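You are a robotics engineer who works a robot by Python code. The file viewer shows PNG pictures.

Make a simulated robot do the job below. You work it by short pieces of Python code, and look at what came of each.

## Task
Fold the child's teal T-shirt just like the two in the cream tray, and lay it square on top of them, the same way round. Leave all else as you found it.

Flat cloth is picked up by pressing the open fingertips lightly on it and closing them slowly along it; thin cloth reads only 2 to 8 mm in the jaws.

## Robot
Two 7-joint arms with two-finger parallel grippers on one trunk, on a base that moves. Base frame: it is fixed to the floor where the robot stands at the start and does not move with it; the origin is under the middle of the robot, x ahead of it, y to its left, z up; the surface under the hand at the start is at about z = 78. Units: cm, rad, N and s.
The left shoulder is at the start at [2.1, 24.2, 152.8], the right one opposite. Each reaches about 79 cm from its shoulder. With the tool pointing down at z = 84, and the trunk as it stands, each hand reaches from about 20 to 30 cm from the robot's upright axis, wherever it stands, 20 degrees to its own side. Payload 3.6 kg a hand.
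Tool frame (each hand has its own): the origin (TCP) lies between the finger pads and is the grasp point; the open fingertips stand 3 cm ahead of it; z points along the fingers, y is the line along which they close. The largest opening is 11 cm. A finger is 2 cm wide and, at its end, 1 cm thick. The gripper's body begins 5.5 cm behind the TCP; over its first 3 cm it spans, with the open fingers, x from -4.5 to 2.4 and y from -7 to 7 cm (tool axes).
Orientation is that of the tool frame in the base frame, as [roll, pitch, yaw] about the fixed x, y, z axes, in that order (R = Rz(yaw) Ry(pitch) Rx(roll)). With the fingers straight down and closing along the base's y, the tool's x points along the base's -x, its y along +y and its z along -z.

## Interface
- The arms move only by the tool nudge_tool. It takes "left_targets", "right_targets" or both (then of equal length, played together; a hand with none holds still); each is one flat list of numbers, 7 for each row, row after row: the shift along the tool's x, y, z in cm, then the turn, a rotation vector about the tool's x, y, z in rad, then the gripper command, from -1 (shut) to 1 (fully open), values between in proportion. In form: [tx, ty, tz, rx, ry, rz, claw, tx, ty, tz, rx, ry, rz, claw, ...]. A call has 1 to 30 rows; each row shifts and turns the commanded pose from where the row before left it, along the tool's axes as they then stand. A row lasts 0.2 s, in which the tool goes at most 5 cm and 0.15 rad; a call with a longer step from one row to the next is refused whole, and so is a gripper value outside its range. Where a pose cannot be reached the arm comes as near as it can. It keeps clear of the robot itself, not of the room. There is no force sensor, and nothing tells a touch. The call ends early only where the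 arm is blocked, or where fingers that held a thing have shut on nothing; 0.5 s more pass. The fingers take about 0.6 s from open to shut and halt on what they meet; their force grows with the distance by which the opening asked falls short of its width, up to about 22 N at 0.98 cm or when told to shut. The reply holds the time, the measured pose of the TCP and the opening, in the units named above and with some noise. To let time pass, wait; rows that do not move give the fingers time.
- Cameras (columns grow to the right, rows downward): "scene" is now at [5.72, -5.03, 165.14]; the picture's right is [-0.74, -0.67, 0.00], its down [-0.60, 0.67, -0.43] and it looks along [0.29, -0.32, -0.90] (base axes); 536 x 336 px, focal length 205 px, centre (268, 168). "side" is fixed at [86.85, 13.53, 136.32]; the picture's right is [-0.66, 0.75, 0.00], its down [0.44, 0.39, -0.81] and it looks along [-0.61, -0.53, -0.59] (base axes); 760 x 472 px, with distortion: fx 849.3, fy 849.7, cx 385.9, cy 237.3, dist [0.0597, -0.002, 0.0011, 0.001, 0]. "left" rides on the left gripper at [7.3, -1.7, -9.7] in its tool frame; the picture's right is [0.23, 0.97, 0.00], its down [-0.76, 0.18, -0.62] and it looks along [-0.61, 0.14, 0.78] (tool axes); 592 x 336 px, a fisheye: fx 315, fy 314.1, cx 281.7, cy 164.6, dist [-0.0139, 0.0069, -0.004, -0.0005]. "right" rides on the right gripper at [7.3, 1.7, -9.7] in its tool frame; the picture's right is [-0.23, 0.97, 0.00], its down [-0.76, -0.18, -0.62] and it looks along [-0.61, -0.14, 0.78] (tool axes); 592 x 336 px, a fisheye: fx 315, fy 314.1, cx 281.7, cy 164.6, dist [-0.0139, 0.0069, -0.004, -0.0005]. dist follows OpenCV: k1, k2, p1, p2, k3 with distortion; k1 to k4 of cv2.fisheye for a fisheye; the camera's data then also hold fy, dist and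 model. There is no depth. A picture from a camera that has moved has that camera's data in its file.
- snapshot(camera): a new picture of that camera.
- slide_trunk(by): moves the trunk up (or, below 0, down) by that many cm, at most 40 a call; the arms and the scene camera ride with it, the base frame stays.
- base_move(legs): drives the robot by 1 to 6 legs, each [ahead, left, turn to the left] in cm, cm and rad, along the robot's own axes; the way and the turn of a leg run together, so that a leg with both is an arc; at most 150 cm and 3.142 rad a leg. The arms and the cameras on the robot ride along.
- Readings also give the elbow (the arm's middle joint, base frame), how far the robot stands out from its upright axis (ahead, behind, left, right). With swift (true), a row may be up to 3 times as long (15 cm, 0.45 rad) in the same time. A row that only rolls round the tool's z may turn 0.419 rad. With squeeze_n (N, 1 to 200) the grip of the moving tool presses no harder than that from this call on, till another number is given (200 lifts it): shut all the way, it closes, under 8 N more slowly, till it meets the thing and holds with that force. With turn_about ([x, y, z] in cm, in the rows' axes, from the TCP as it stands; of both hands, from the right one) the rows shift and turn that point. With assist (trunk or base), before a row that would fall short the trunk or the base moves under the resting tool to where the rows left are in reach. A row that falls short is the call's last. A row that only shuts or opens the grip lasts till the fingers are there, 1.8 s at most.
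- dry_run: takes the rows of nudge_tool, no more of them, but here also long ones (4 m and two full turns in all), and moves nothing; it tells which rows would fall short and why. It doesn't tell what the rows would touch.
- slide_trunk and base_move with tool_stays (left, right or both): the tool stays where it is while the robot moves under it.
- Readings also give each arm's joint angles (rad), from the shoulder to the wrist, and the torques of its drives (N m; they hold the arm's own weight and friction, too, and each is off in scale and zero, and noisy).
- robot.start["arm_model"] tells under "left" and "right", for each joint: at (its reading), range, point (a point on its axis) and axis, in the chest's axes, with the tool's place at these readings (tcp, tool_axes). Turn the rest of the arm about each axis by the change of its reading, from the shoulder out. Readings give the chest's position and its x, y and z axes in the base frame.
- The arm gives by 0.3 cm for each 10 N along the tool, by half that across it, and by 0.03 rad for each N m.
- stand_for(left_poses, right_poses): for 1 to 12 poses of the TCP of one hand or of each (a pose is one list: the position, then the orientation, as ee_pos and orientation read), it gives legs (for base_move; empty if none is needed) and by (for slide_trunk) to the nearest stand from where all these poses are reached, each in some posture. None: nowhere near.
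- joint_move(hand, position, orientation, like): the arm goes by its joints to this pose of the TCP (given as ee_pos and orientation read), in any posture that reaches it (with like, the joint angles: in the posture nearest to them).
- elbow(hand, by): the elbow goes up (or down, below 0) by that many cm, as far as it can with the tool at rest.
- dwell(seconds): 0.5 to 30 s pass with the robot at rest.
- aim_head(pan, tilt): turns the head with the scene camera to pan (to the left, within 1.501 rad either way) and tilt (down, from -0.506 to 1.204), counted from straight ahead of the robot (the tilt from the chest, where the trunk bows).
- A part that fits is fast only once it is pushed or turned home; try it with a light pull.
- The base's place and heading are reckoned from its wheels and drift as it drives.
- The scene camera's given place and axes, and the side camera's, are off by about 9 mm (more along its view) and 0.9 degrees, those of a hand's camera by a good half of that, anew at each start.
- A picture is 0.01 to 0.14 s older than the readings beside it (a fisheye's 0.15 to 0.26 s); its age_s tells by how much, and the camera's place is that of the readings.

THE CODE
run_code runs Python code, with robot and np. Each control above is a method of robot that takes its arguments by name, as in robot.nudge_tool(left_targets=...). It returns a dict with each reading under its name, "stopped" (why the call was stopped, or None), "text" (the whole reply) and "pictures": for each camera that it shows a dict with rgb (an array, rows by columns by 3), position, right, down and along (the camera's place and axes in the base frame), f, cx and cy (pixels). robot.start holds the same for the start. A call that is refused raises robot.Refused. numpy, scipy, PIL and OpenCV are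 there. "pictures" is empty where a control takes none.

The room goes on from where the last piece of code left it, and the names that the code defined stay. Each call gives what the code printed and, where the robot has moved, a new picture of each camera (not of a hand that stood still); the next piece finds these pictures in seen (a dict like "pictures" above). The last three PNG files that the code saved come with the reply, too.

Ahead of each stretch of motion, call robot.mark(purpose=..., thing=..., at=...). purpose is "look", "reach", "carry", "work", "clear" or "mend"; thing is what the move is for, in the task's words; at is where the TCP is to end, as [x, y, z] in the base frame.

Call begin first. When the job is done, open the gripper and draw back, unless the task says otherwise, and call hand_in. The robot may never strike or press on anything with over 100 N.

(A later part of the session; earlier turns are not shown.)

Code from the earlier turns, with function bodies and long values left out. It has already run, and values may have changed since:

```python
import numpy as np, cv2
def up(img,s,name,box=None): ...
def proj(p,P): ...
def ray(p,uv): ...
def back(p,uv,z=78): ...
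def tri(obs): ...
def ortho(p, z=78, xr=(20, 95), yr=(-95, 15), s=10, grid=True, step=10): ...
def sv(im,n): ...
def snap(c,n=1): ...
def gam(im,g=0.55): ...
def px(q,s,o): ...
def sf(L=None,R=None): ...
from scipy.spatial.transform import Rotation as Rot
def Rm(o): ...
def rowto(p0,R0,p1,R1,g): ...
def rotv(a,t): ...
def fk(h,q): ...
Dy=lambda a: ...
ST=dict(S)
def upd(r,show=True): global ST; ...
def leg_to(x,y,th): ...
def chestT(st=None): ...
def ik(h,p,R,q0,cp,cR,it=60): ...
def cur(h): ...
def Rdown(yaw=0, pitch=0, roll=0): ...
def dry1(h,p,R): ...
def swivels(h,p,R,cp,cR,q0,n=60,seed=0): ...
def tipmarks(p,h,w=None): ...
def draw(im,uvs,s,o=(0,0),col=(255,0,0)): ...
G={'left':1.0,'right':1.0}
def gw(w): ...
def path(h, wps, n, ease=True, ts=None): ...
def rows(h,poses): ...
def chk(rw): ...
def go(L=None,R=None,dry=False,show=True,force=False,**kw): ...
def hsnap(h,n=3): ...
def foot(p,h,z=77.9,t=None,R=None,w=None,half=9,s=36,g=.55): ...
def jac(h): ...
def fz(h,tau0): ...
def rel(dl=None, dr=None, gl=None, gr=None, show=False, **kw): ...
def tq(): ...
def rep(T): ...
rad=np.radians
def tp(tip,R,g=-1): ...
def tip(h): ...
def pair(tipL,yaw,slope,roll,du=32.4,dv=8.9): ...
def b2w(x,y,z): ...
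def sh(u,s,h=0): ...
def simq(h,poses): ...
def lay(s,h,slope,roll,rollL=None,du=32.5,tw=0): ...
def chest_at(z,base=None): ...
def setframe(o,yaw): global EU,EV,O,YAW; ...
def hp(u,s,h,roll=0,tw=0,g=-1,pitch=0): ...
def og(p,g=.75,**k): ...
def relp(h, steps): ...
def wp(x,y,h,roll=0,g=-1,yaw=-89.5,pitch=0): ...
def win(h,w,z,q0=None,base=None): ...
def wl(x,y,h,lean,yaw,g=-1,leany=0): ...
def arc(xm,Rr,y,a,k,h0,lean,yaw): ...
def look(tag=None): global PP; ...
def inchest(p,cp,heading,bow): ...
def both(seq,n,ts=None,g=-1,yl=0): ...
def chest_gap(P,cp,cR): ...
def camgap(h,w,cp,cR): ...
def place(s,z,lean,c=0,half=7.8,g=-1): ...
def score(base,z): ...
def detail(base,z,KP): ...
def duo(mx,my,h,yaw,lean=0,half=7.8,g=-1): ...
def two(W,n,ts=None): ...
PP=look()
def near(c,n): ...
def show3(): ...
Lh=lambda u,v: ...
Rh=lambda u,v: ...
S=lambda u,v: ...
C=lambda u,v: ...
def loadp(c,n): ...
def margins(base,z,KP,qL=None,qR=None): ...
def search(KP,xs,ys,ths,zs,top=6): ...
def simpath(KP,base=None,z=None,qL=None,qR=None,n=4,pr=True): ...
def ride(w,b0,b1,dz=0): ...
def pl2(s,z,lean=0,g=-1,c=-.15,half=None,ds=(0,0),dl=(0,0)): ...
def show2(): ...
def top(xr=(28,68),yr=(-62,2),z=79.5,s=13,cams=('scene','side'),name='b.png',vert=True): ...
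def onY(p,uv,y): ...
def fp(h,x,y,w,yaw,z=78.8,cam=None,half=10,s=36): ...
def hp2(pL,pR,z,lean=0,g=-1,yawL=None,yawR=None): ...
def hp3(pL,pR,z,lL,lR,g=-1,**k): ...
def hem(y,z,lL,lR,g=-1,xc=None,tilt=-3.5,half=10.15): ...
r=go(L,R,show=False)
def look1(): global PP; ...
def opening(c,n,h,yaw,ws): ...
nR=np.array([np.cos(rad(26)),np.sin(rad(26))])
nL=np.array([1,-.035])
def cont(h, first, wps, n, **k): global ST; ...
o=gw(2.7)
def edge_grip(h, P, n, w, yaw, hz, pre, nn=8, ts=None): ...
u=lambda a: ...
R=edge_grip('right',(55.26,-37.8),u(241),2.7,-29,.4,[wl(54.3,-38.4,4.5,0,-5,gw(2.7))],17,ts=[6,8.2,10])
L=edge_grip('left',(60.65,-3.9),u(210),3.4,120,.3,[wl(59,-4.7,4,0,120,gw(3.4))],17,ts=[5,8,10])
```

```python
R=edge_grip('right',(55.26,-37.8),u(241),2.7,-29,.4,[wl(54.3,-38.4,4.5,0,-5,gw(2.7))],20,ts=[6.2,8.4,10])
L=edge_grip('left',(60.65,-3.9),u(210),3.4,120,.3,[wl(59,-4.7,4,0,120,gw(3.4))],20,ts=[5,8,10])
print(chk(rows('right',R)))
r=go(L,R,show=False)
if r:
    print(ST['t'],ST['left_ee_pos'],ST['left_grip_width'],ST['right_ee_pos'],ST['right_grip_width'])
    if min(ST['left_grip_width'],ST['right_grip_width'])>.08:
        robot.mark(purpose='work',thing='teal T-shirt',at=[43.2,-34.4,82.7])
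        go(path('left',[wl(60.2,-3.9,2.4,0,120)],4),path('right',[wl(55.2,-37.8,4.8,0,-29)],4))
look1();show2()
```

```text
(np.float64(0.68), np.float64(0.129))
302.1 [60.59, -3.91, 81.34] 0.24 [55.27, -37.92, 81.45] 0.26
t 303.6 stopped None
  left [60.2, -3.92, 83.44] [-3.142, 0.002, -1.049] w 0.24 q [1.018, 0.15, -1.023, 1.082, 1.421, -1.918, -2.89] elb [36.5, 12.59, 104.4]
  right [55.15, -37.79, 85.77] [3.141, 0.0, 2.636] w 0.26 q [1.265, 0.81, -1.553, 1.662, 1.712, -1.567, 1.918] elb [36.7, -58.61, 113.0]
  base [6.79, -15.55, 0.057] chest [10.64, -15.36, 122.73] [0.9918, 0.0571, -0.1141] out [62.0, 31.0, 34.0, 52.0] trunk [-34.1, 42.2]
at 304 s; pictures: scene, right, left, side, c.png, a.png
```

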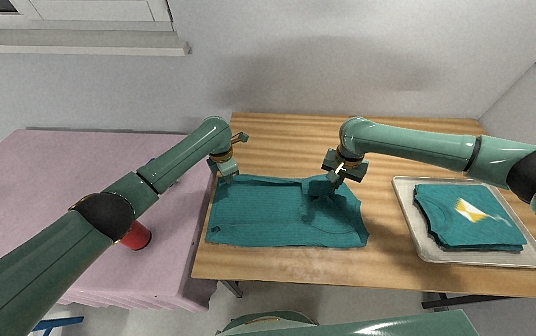

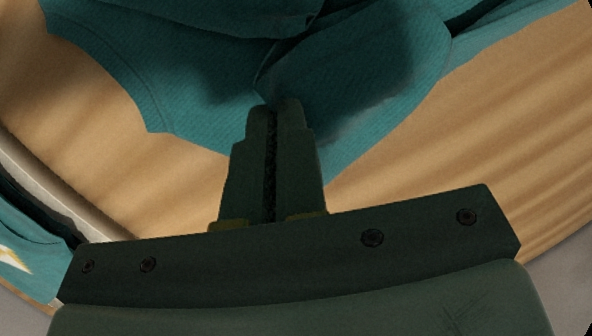

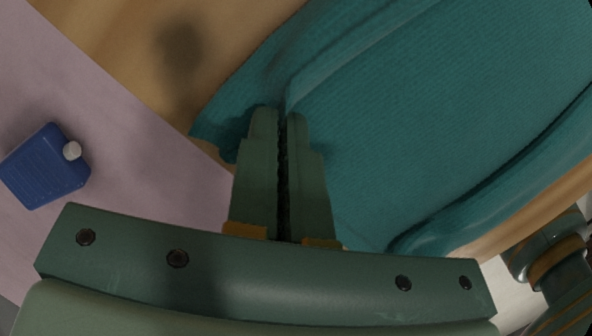

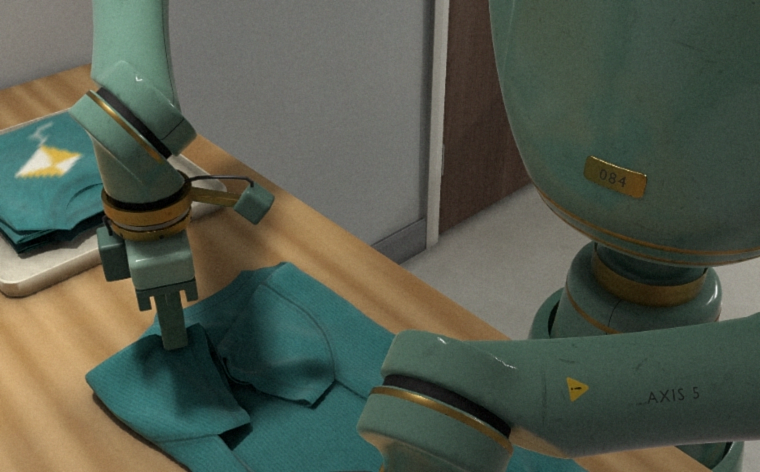

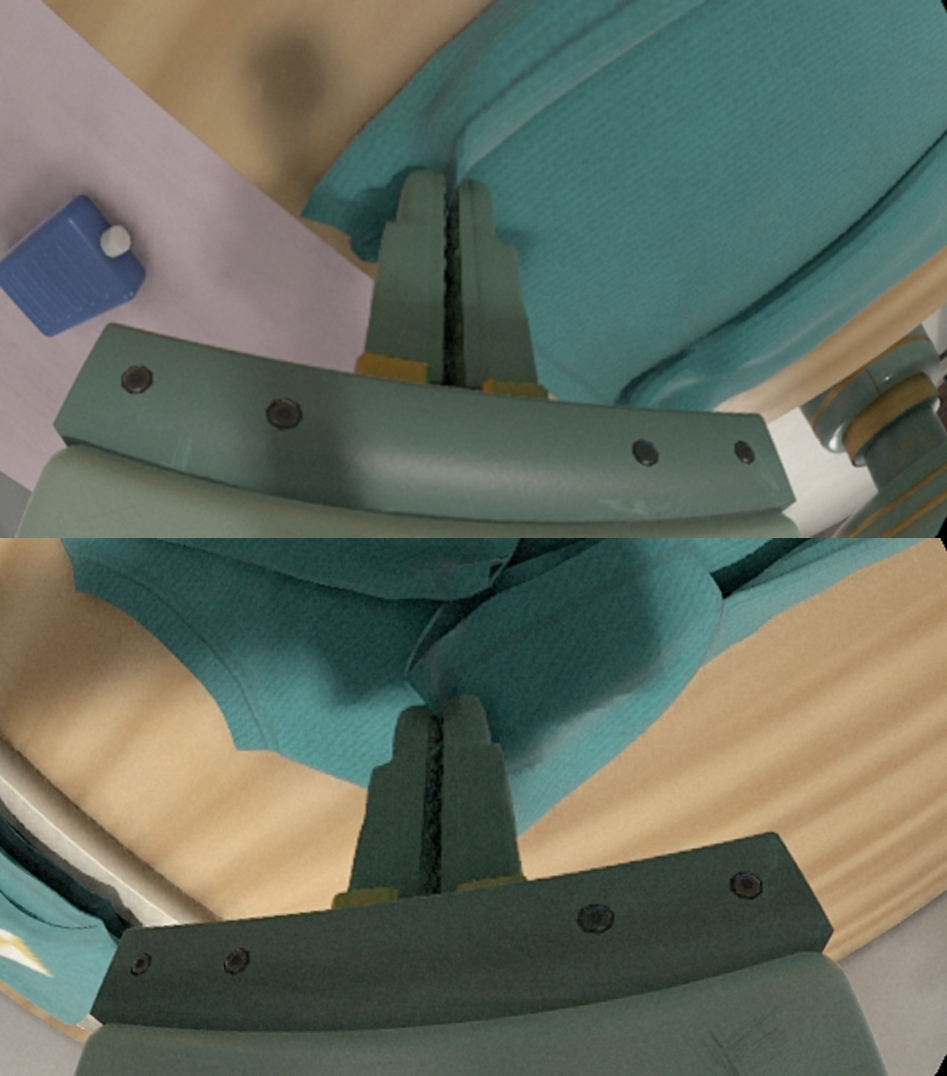

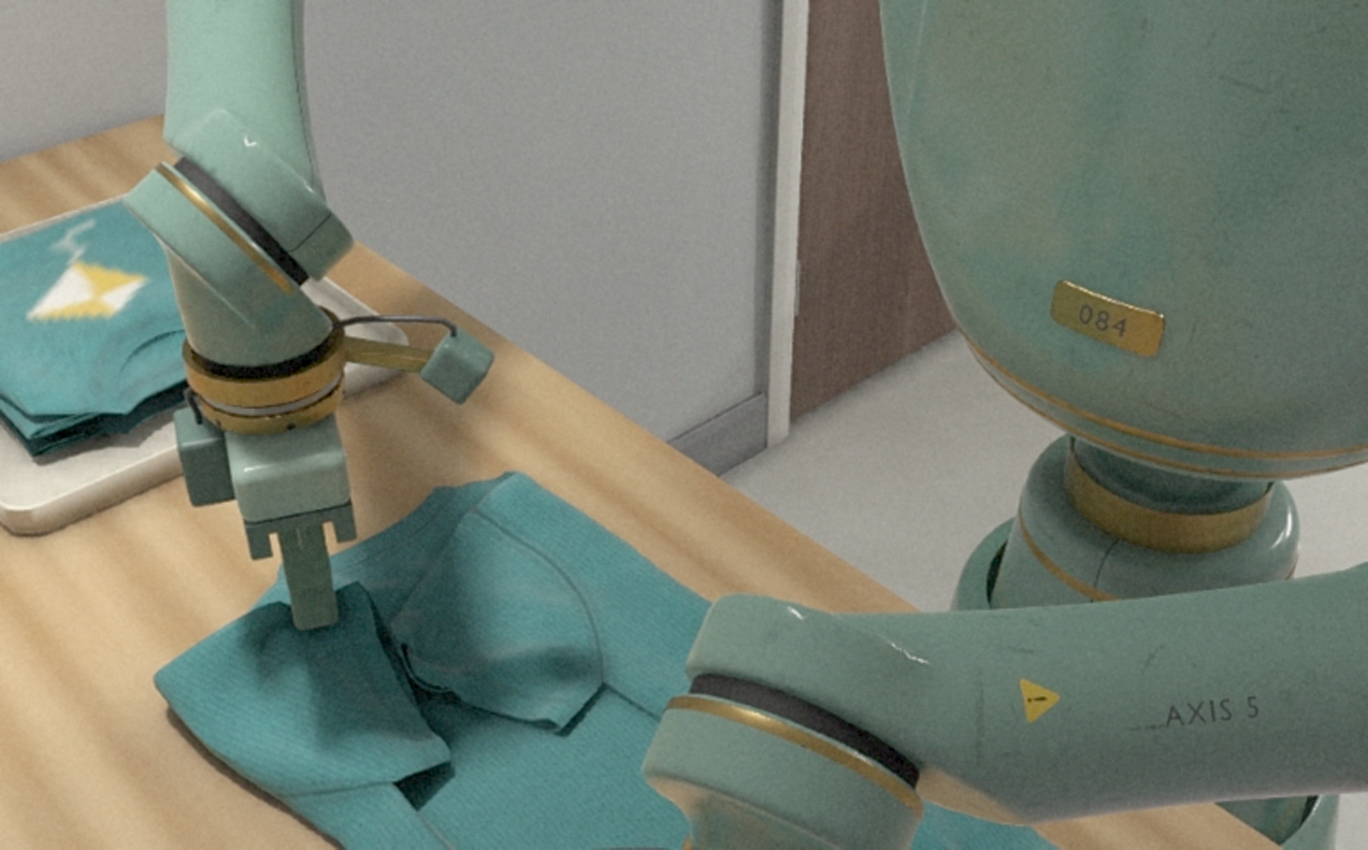

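```python
L=path('left',[wl(58.3,-3.9,3.6,0,120),wl(55,-3.7,3.2,0,120),wl(52.4,-3.5,1.4,0,120)],11,ts=[2.5,6.5,10])
R=path('right',[wl(53,-37.2,7.2,0,-31),wl(47.5,-35.6,6,0,-35),wl(43.3,-34.4,2.2,0,-39)],11,ts=[2.5,6.5,10])
go(L,R);look1();show2();top(xr=(28,68),yr=(-56,8),s=18,z=78.5)
```

```text
t 306.2 stopped None
  left [52.4, -3.61, 82.31] [-3.138, -0.002, -1.044] w 0.24 q [0.867, 0.321, -1.079, 1.501, 1.459, -2.011, -2.623] elb [32.5, 17.59, 101.28]
  right [43.26, -34.3, 83.22] [-3.14, 0.0, 2.458] w 0.26 q [1.159, 0.876, -1.662, 2.059, 1.487, -1.564, 2.475] elb [34.3, -60.29, 111.2]
  base [6.79, -15.55, 0.057] chest [10.62, -15.35, 122.73] [0.9919, 0.0571, -0.1139] out [54.0, 31.0, 39.0, 53.0] trunk [-34.1, 42.2]
at 307 s; pictures: scene, right, left, side, c.png, a.png, b.png
```

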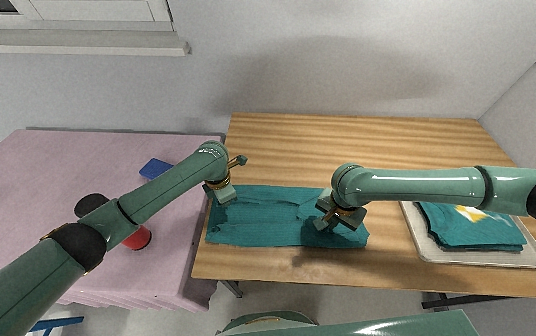

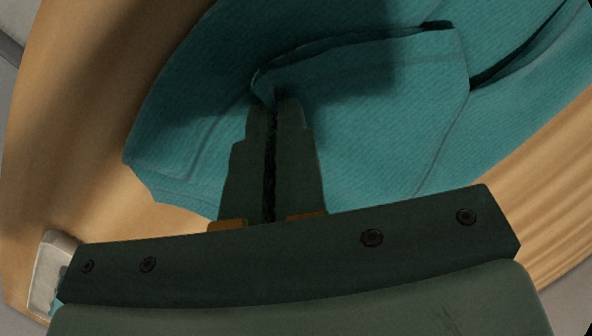

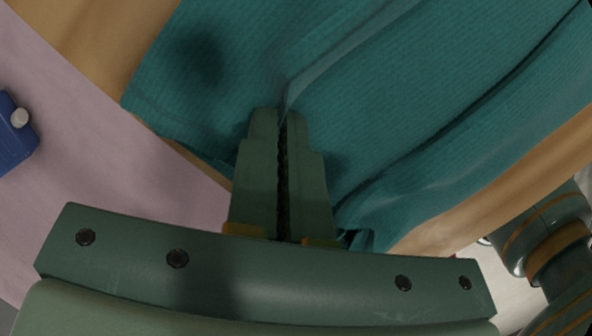

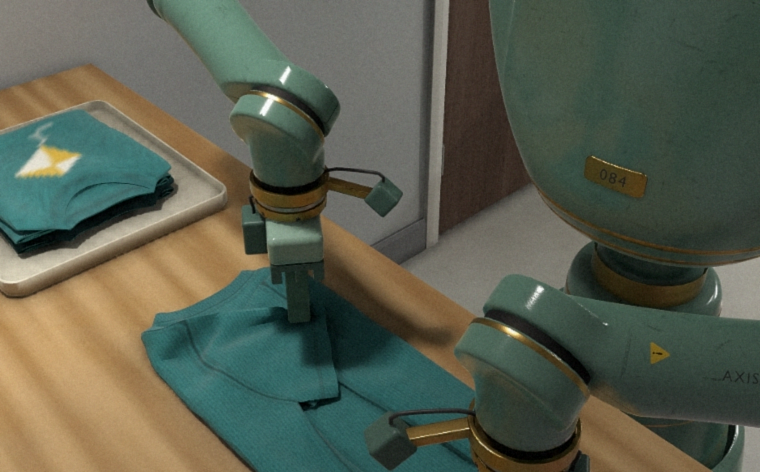

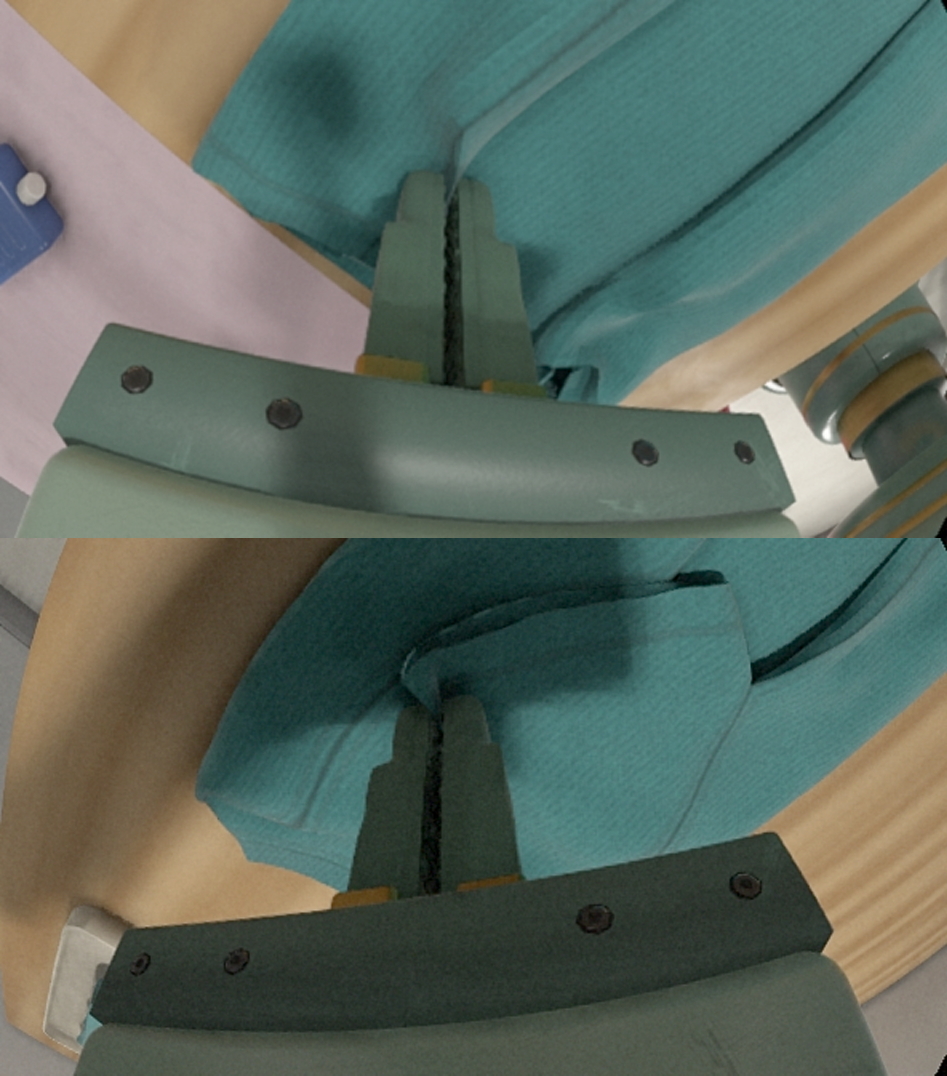

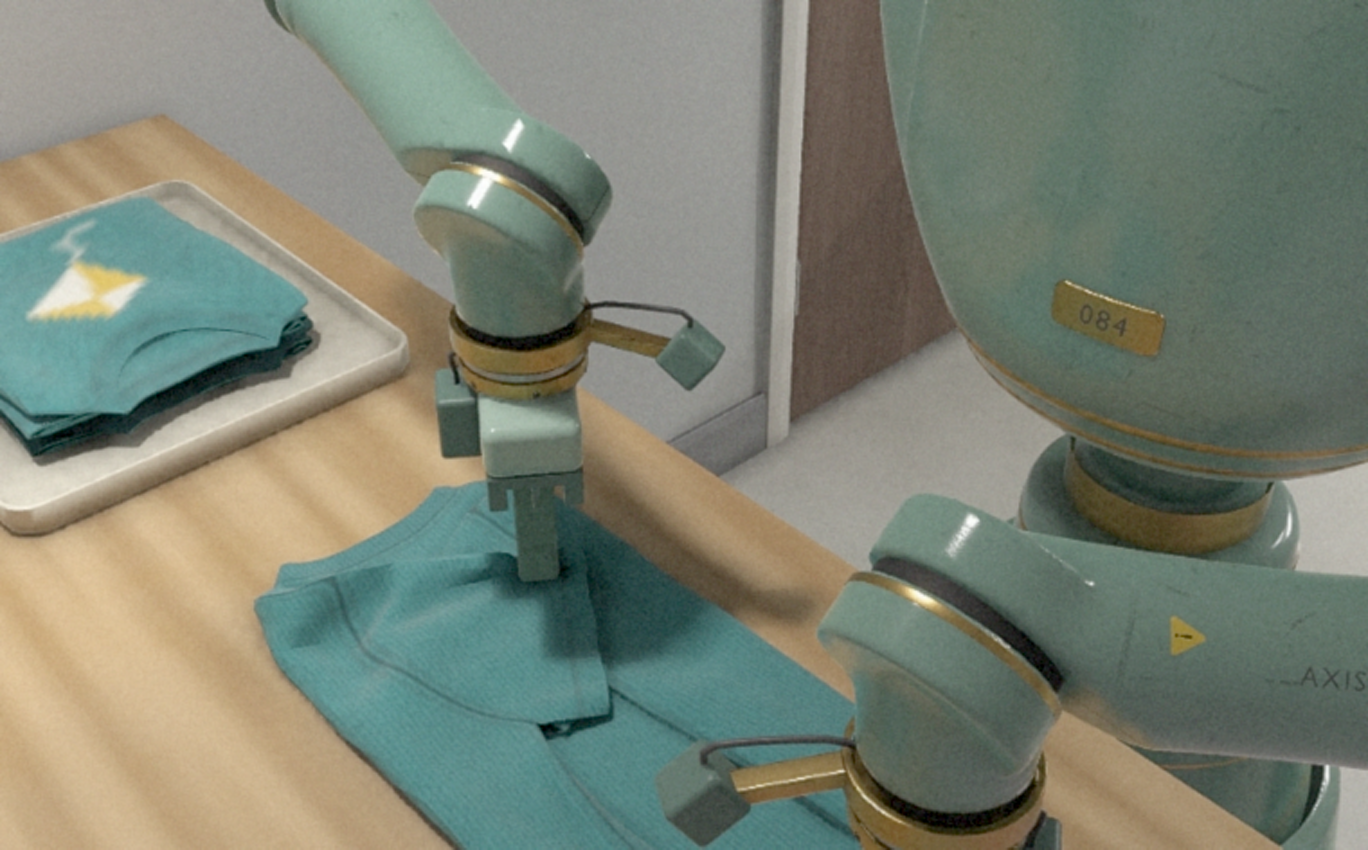

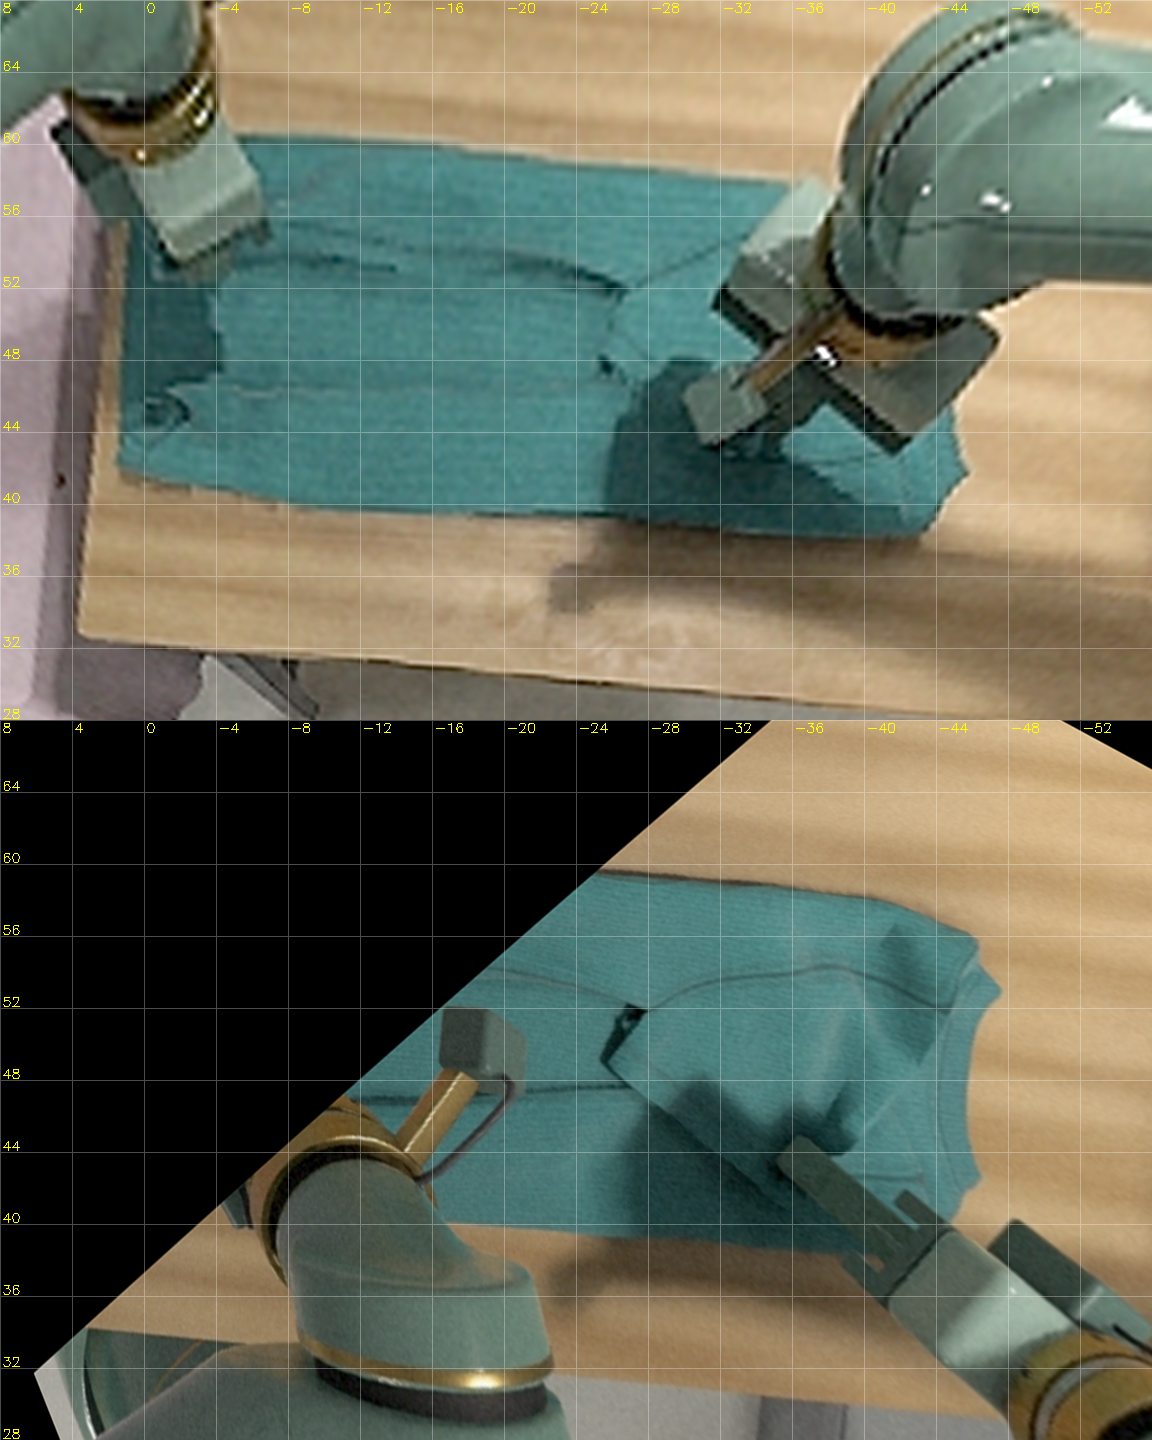

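```python
pL=(51.2,-3.4);pR=(42.5,-35.6)
L=path('left',[wl(*pL,1.2,0,116),wl(*pL,.7,0,114)],5,ts=[3,4.5])+opening(pL,u(204),.62,114,(1.2,2,2.7,3.0))+[wl(49.7,-4,1.9,0,115,gw(3)),wl(49.5,-4.2,4.5,0,120,gw(3))]
R=path('right',[wl(*pR,1.9,0,-33),wl(*pR,1.15,0,-31)],5,ts=[3,4.5])+opening(pR,u(239),1.05,-31,(1.2,2,2.7,3.0))+[wl(41.7,-37,2.4,0,-30,gw(3)),wl(41.4,-37.6,5,0,-26,gw(3))]
L=cont('left',L,[wl(50,-8,10,0,140,gw(3)),wl(53,-14,12,0,165,gw(3))],8)
R=cont('right',R,[wl(40.5,-40,9,0,-12,gw(3)),wl(39.5,-43,10,0,-4,gw(3))],8)
go(L,R);look();show2();top(xr=(28,68),yr=(-56,8),s=18,z=78.8)
```

```text
t 310.9 stopped None
  left [52.99, -13.96, 93.02] [3.142, 0.0, -0.258] w 2.98 q [1.161, 0.099, -1.208, 1.452, 1.791, -2.215, -1.475] elb [38.7, 10.91, 107.78]
  right [39.52, -43.01, 91.01] [3.138, 0.005, 3.068] w 3.04 q [1.255, 1.281, -1.607, 2.351, 1.632, -1.6, 1.726] elb [26.2, -67.79, 117.6]
  base [6.79, -15.55, 0.057] chest [10.61, -15.33, 122.77] [0.9919, 0.0571, -0.1136] out [57.0, 31.0, 32.0, 60.0] trunk [-34.1, 42.2]
at 311 s; pictures: scene, right, left, side, c.png, a.png, b.png
```

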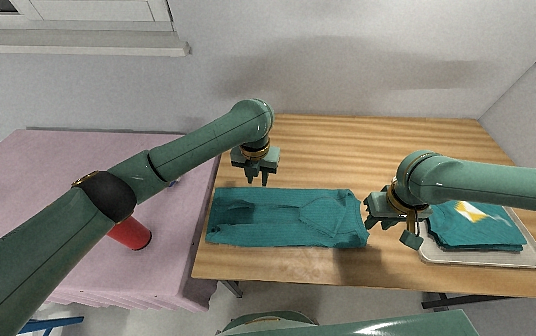

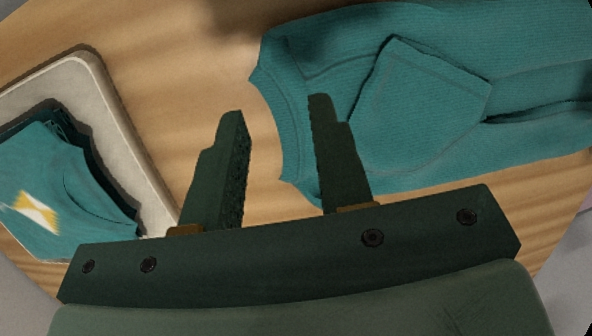

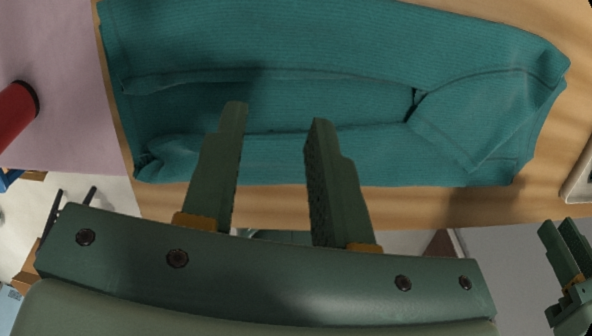

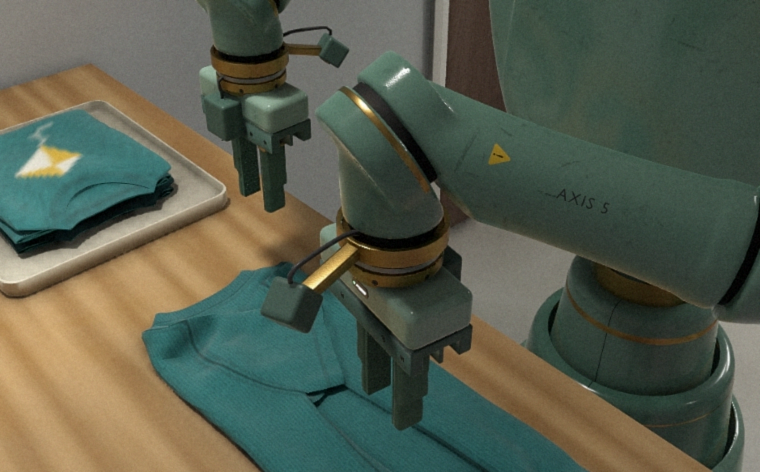

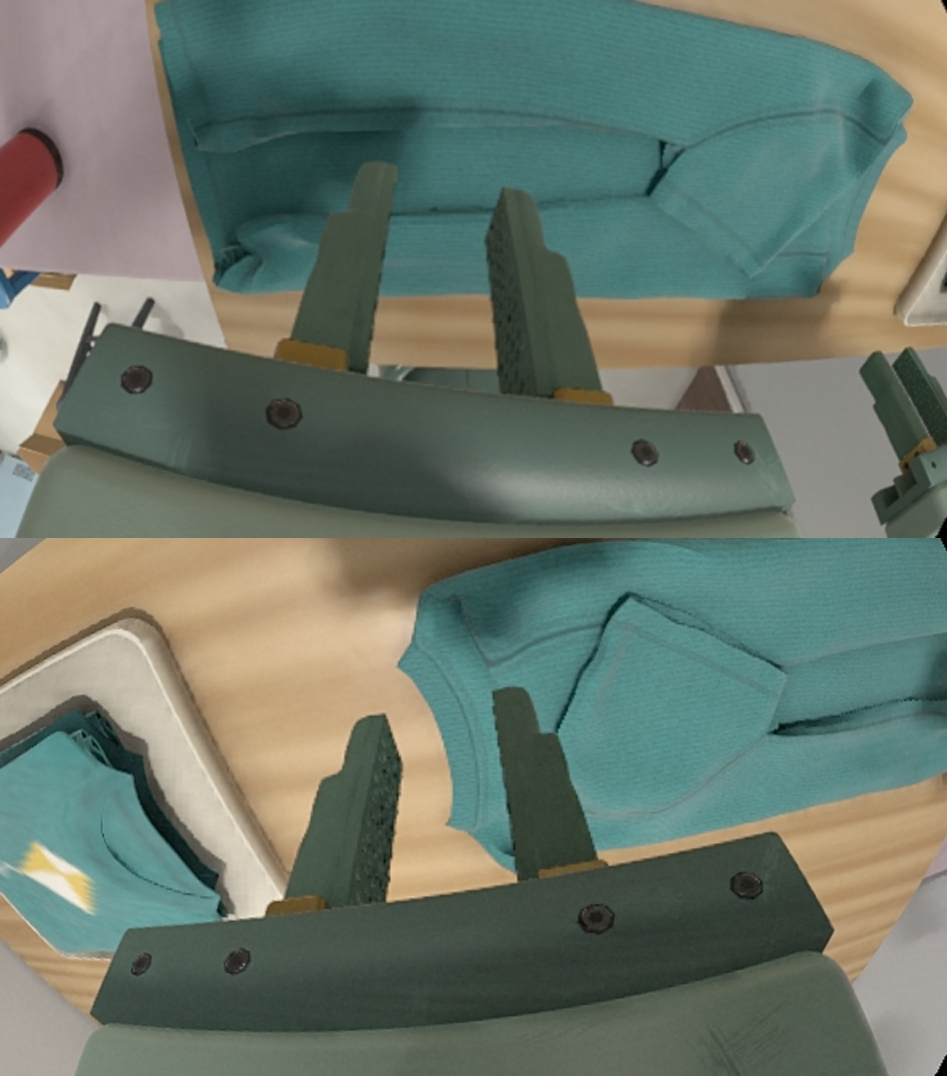

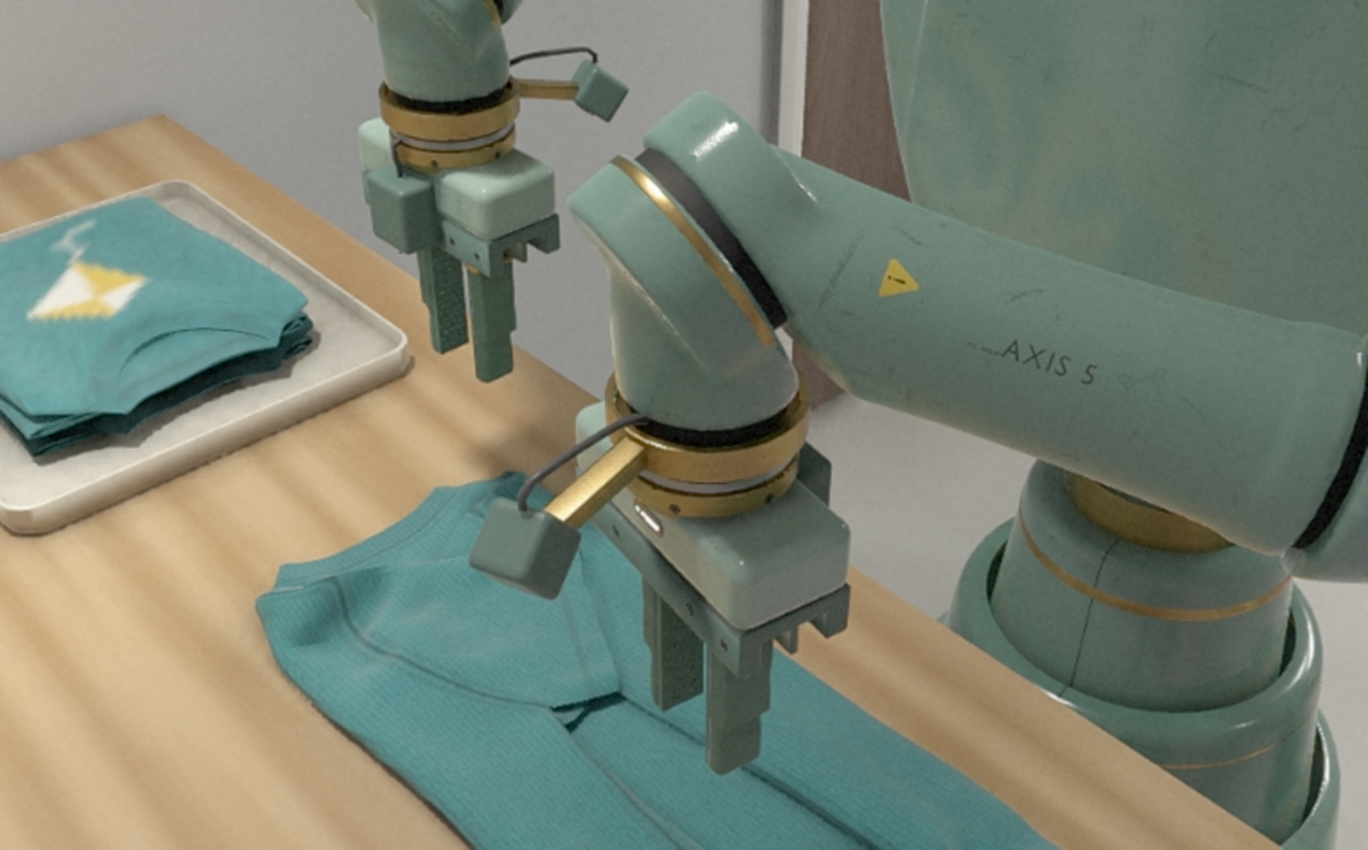

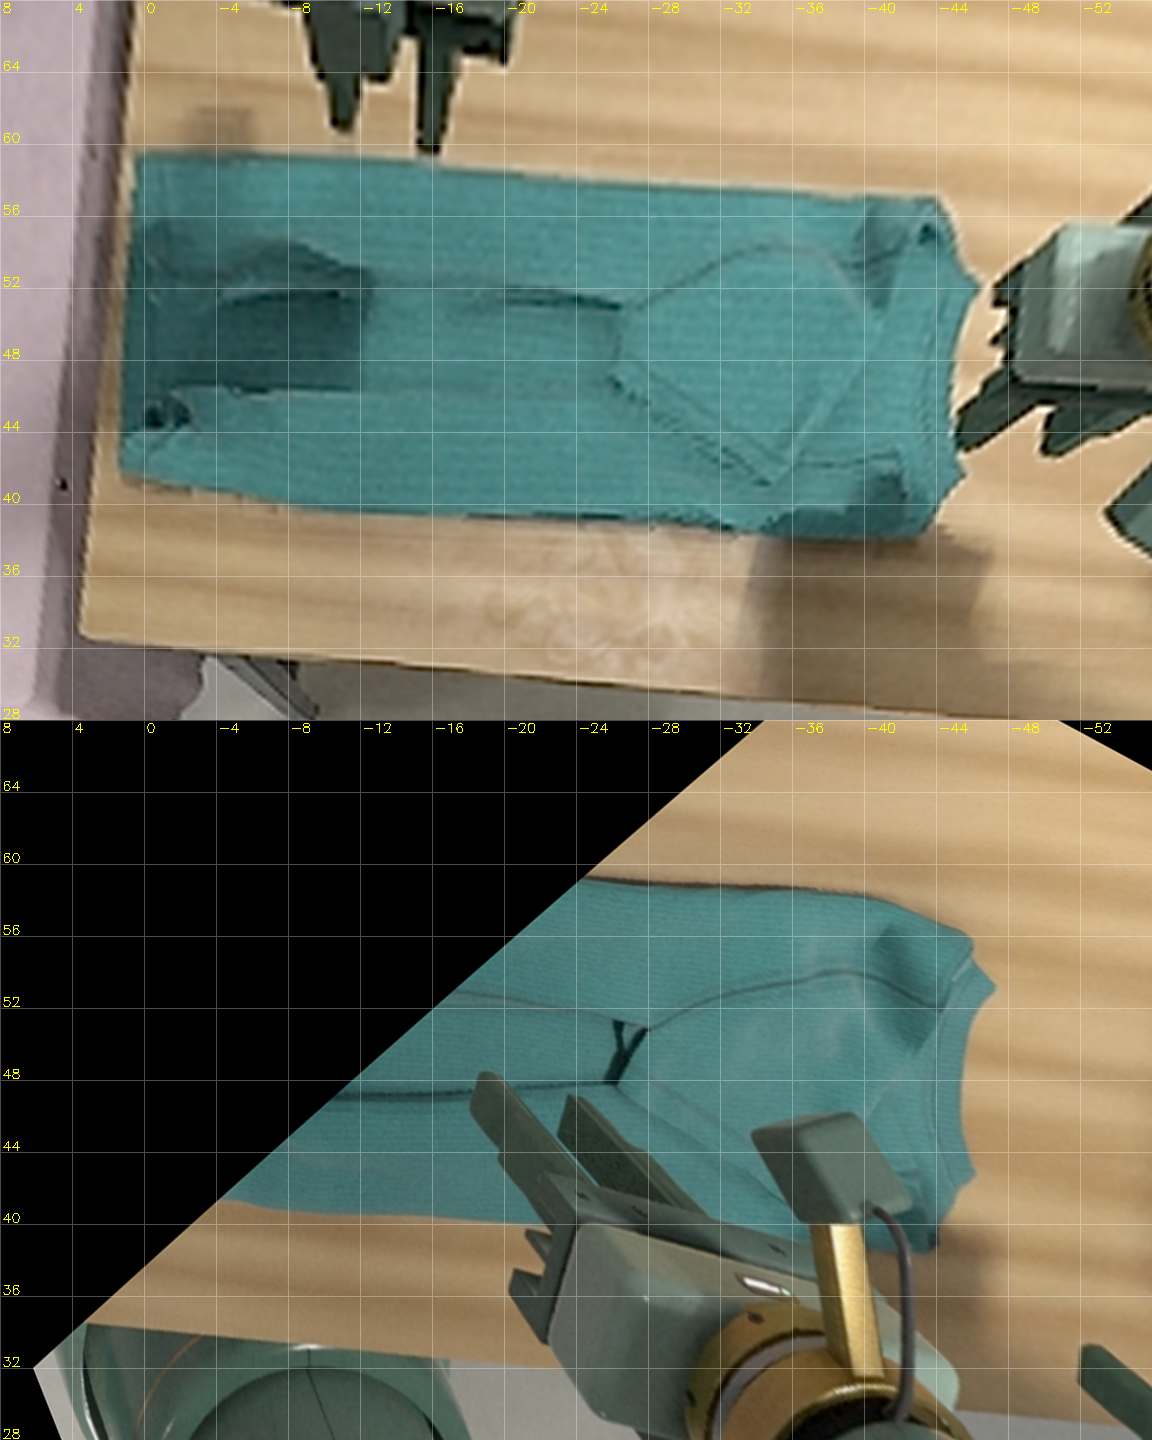

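```python
o=gw(3.2)
robot.mark(purpose='reach',thing='teal T-shirt',at=[42.3,0,81.2])
W=hp2((57.1,-1.0),(42.3,0.0),84,-4,o)
L=path('left',[wl(56,-6,10,0,172,o),W[0]],13);R=path('right',[wl(40.3,-22,10.5,0,-4,o),W[1]],13)
print(chk(rows('right',R)));go(L,R);look();show2()
def fpw(h,w,op,z=78.4,cam=None,half=7,s=50): return foot(PP[cam or h],h,z=z,t=w[0],R=w[1],w=op,half=half,s=s)
W=hp2((57.1,-1.0),(42.3,0.0),78.2,-5,o)
sv(np.vstack([np.hstack([fpw('left',W[0],3.2),fpw('right',W[1],3.2)]),np.hstack([fpw('left',W[0],3.2,cam='right'),fpw('right',W[1],3.2,cam='left')])]),'a.png')
```

```text
(np.float64(4.08), np.float64(0.012))
t 314.1 stopped None
  left [57.16, -0.78, 86.96] [3.072, -0.002, -0.073] w 3.26 q [1.011, 0.367, -1.045, 1.405, 1.62, -1.986, -1.78] elb [35.0, 19.1, 104.88]
  right [42.22, 0.13, 86.89] [-3.068, -0.002, 3.079] w 3.04 q [1.304, -0.265, -1.712, 1.227, 1.805, -1.798, 2.224] elb [40.39, -26.9, 111.2]
  base [6.79, -15.55, 0.057] chest [10.63, -15.35, 122.72] [0.9918, 0.057, -0.1141] out [62.0, 31.0, 41.0, 31.0] trunk [-34.1, 42.2]
at 314 s; pictures: scene, right, left, side, c.png, a.png
```

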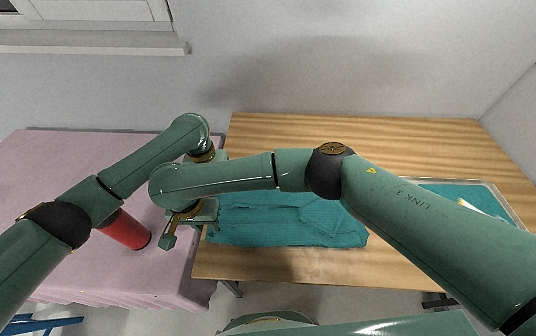

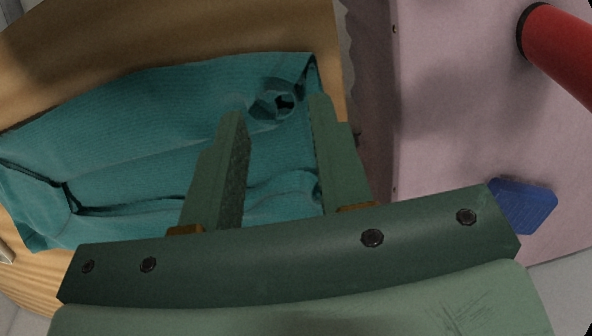

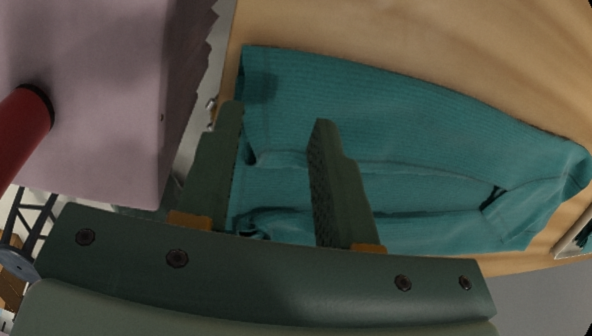

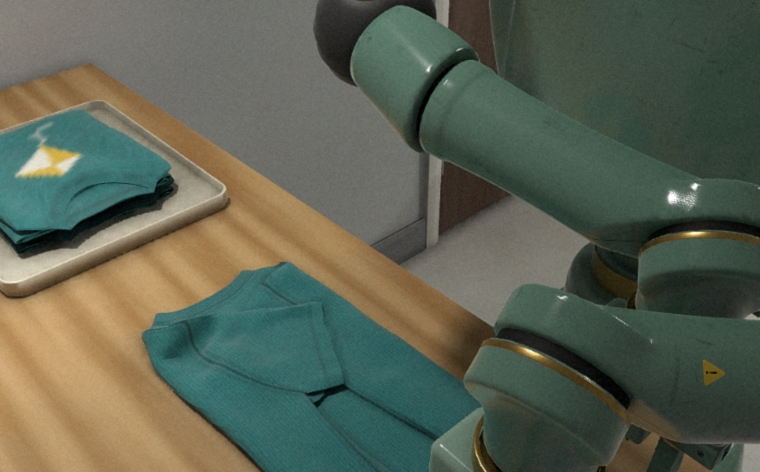

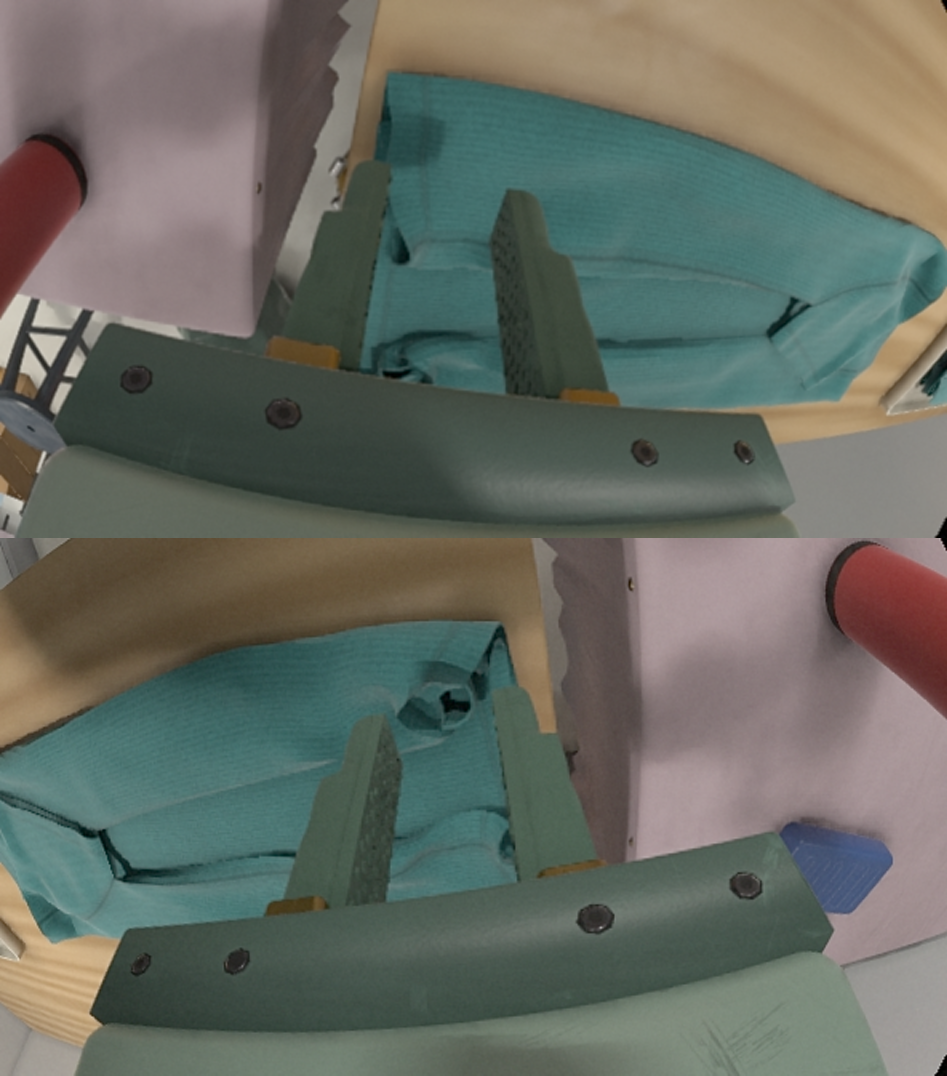

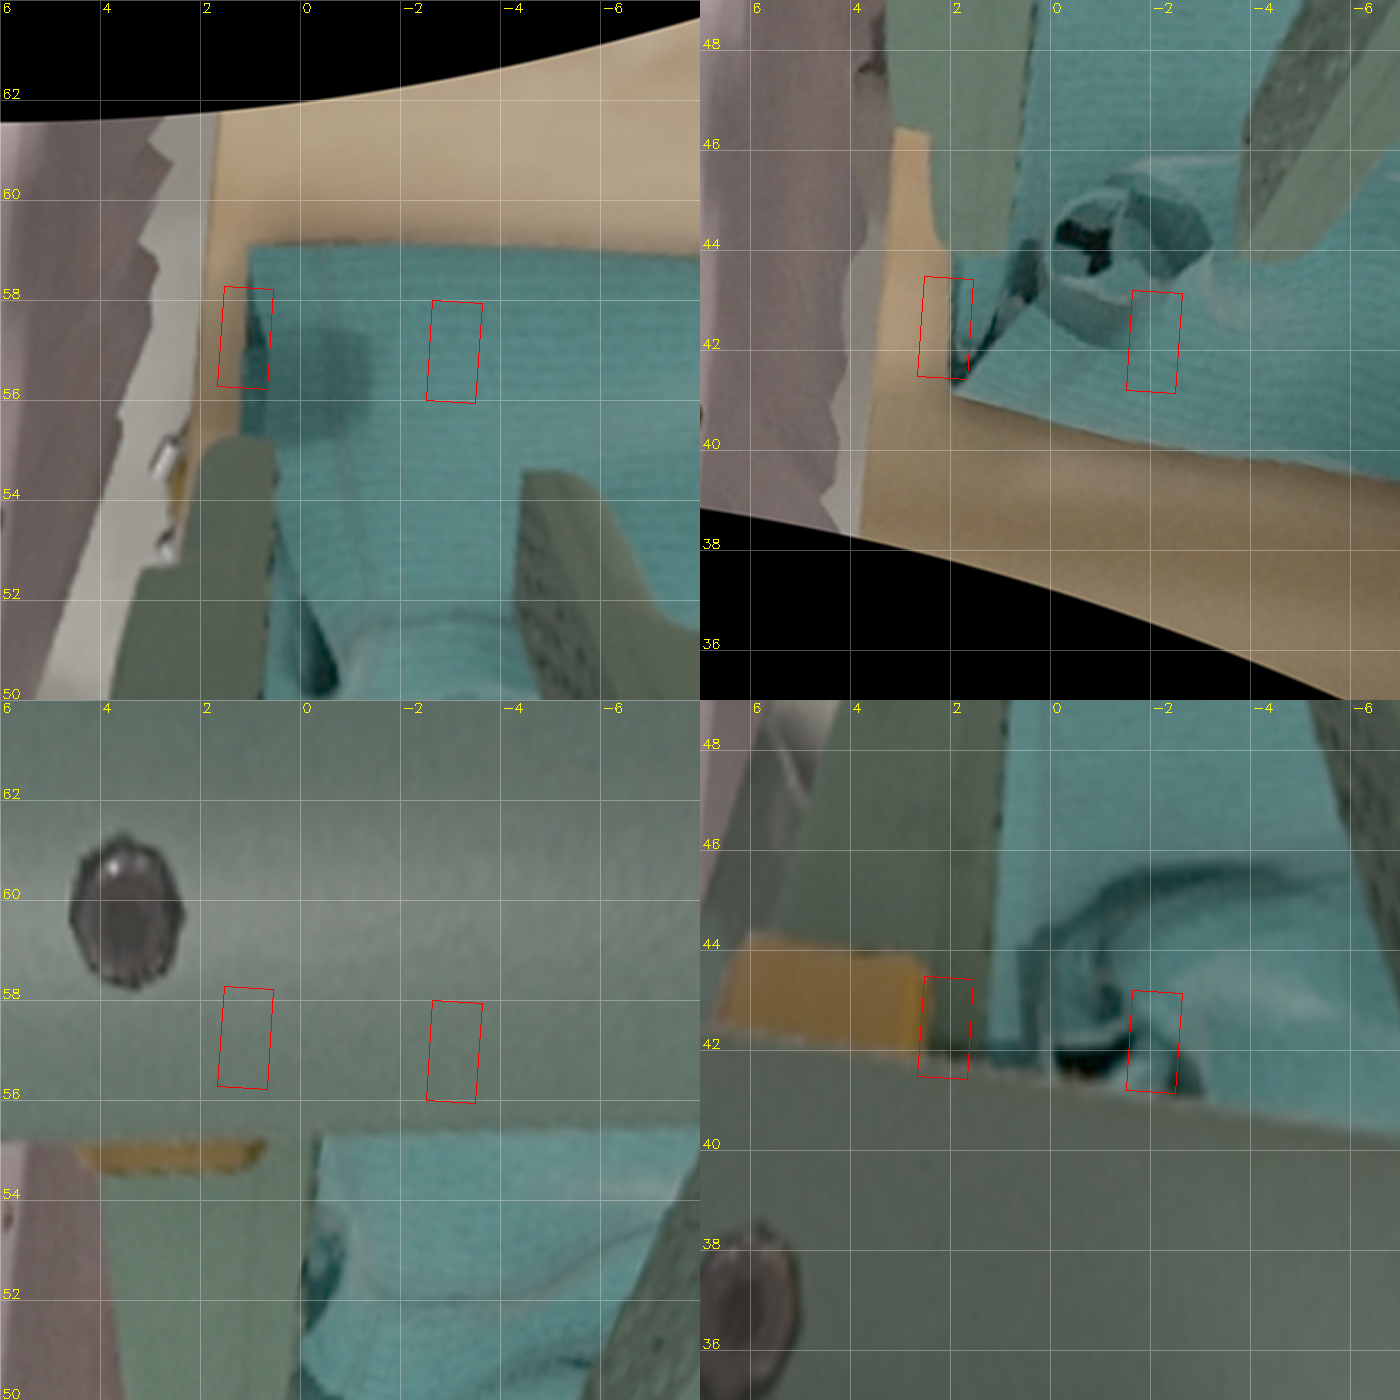

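```python
import inspect
look()
show2()
print(cur('left'),cur('right'),tip('left'),tip('right'))
top(xr=(30,66),yr=(-52,8),z=79,s=12,vert=False)
```

```text
(array([57.16, -0.78, 86.96]), array([[ 0.99733469, -0.07289734, -0.00308181],
       [-0.07293504, -0.9949124 , -0.06949681],
       [ 0.002     ,  0.06953635, -0.99757741]])) (array([42.22,  0.13, 86.89]), array([[-0.99803972,  0.06223572, -0.00658988],
       [ 0.06255167,  0.9953495 , -0.07325749],
       [ 0.002     , -0.0735261 , -0.99729129]])) [57.15075456 -0.98849044 83.96726776] [42.20023037 -0.08977248 83.89812614]
at 314 s; pictures: c.png, a.png, b.png
```

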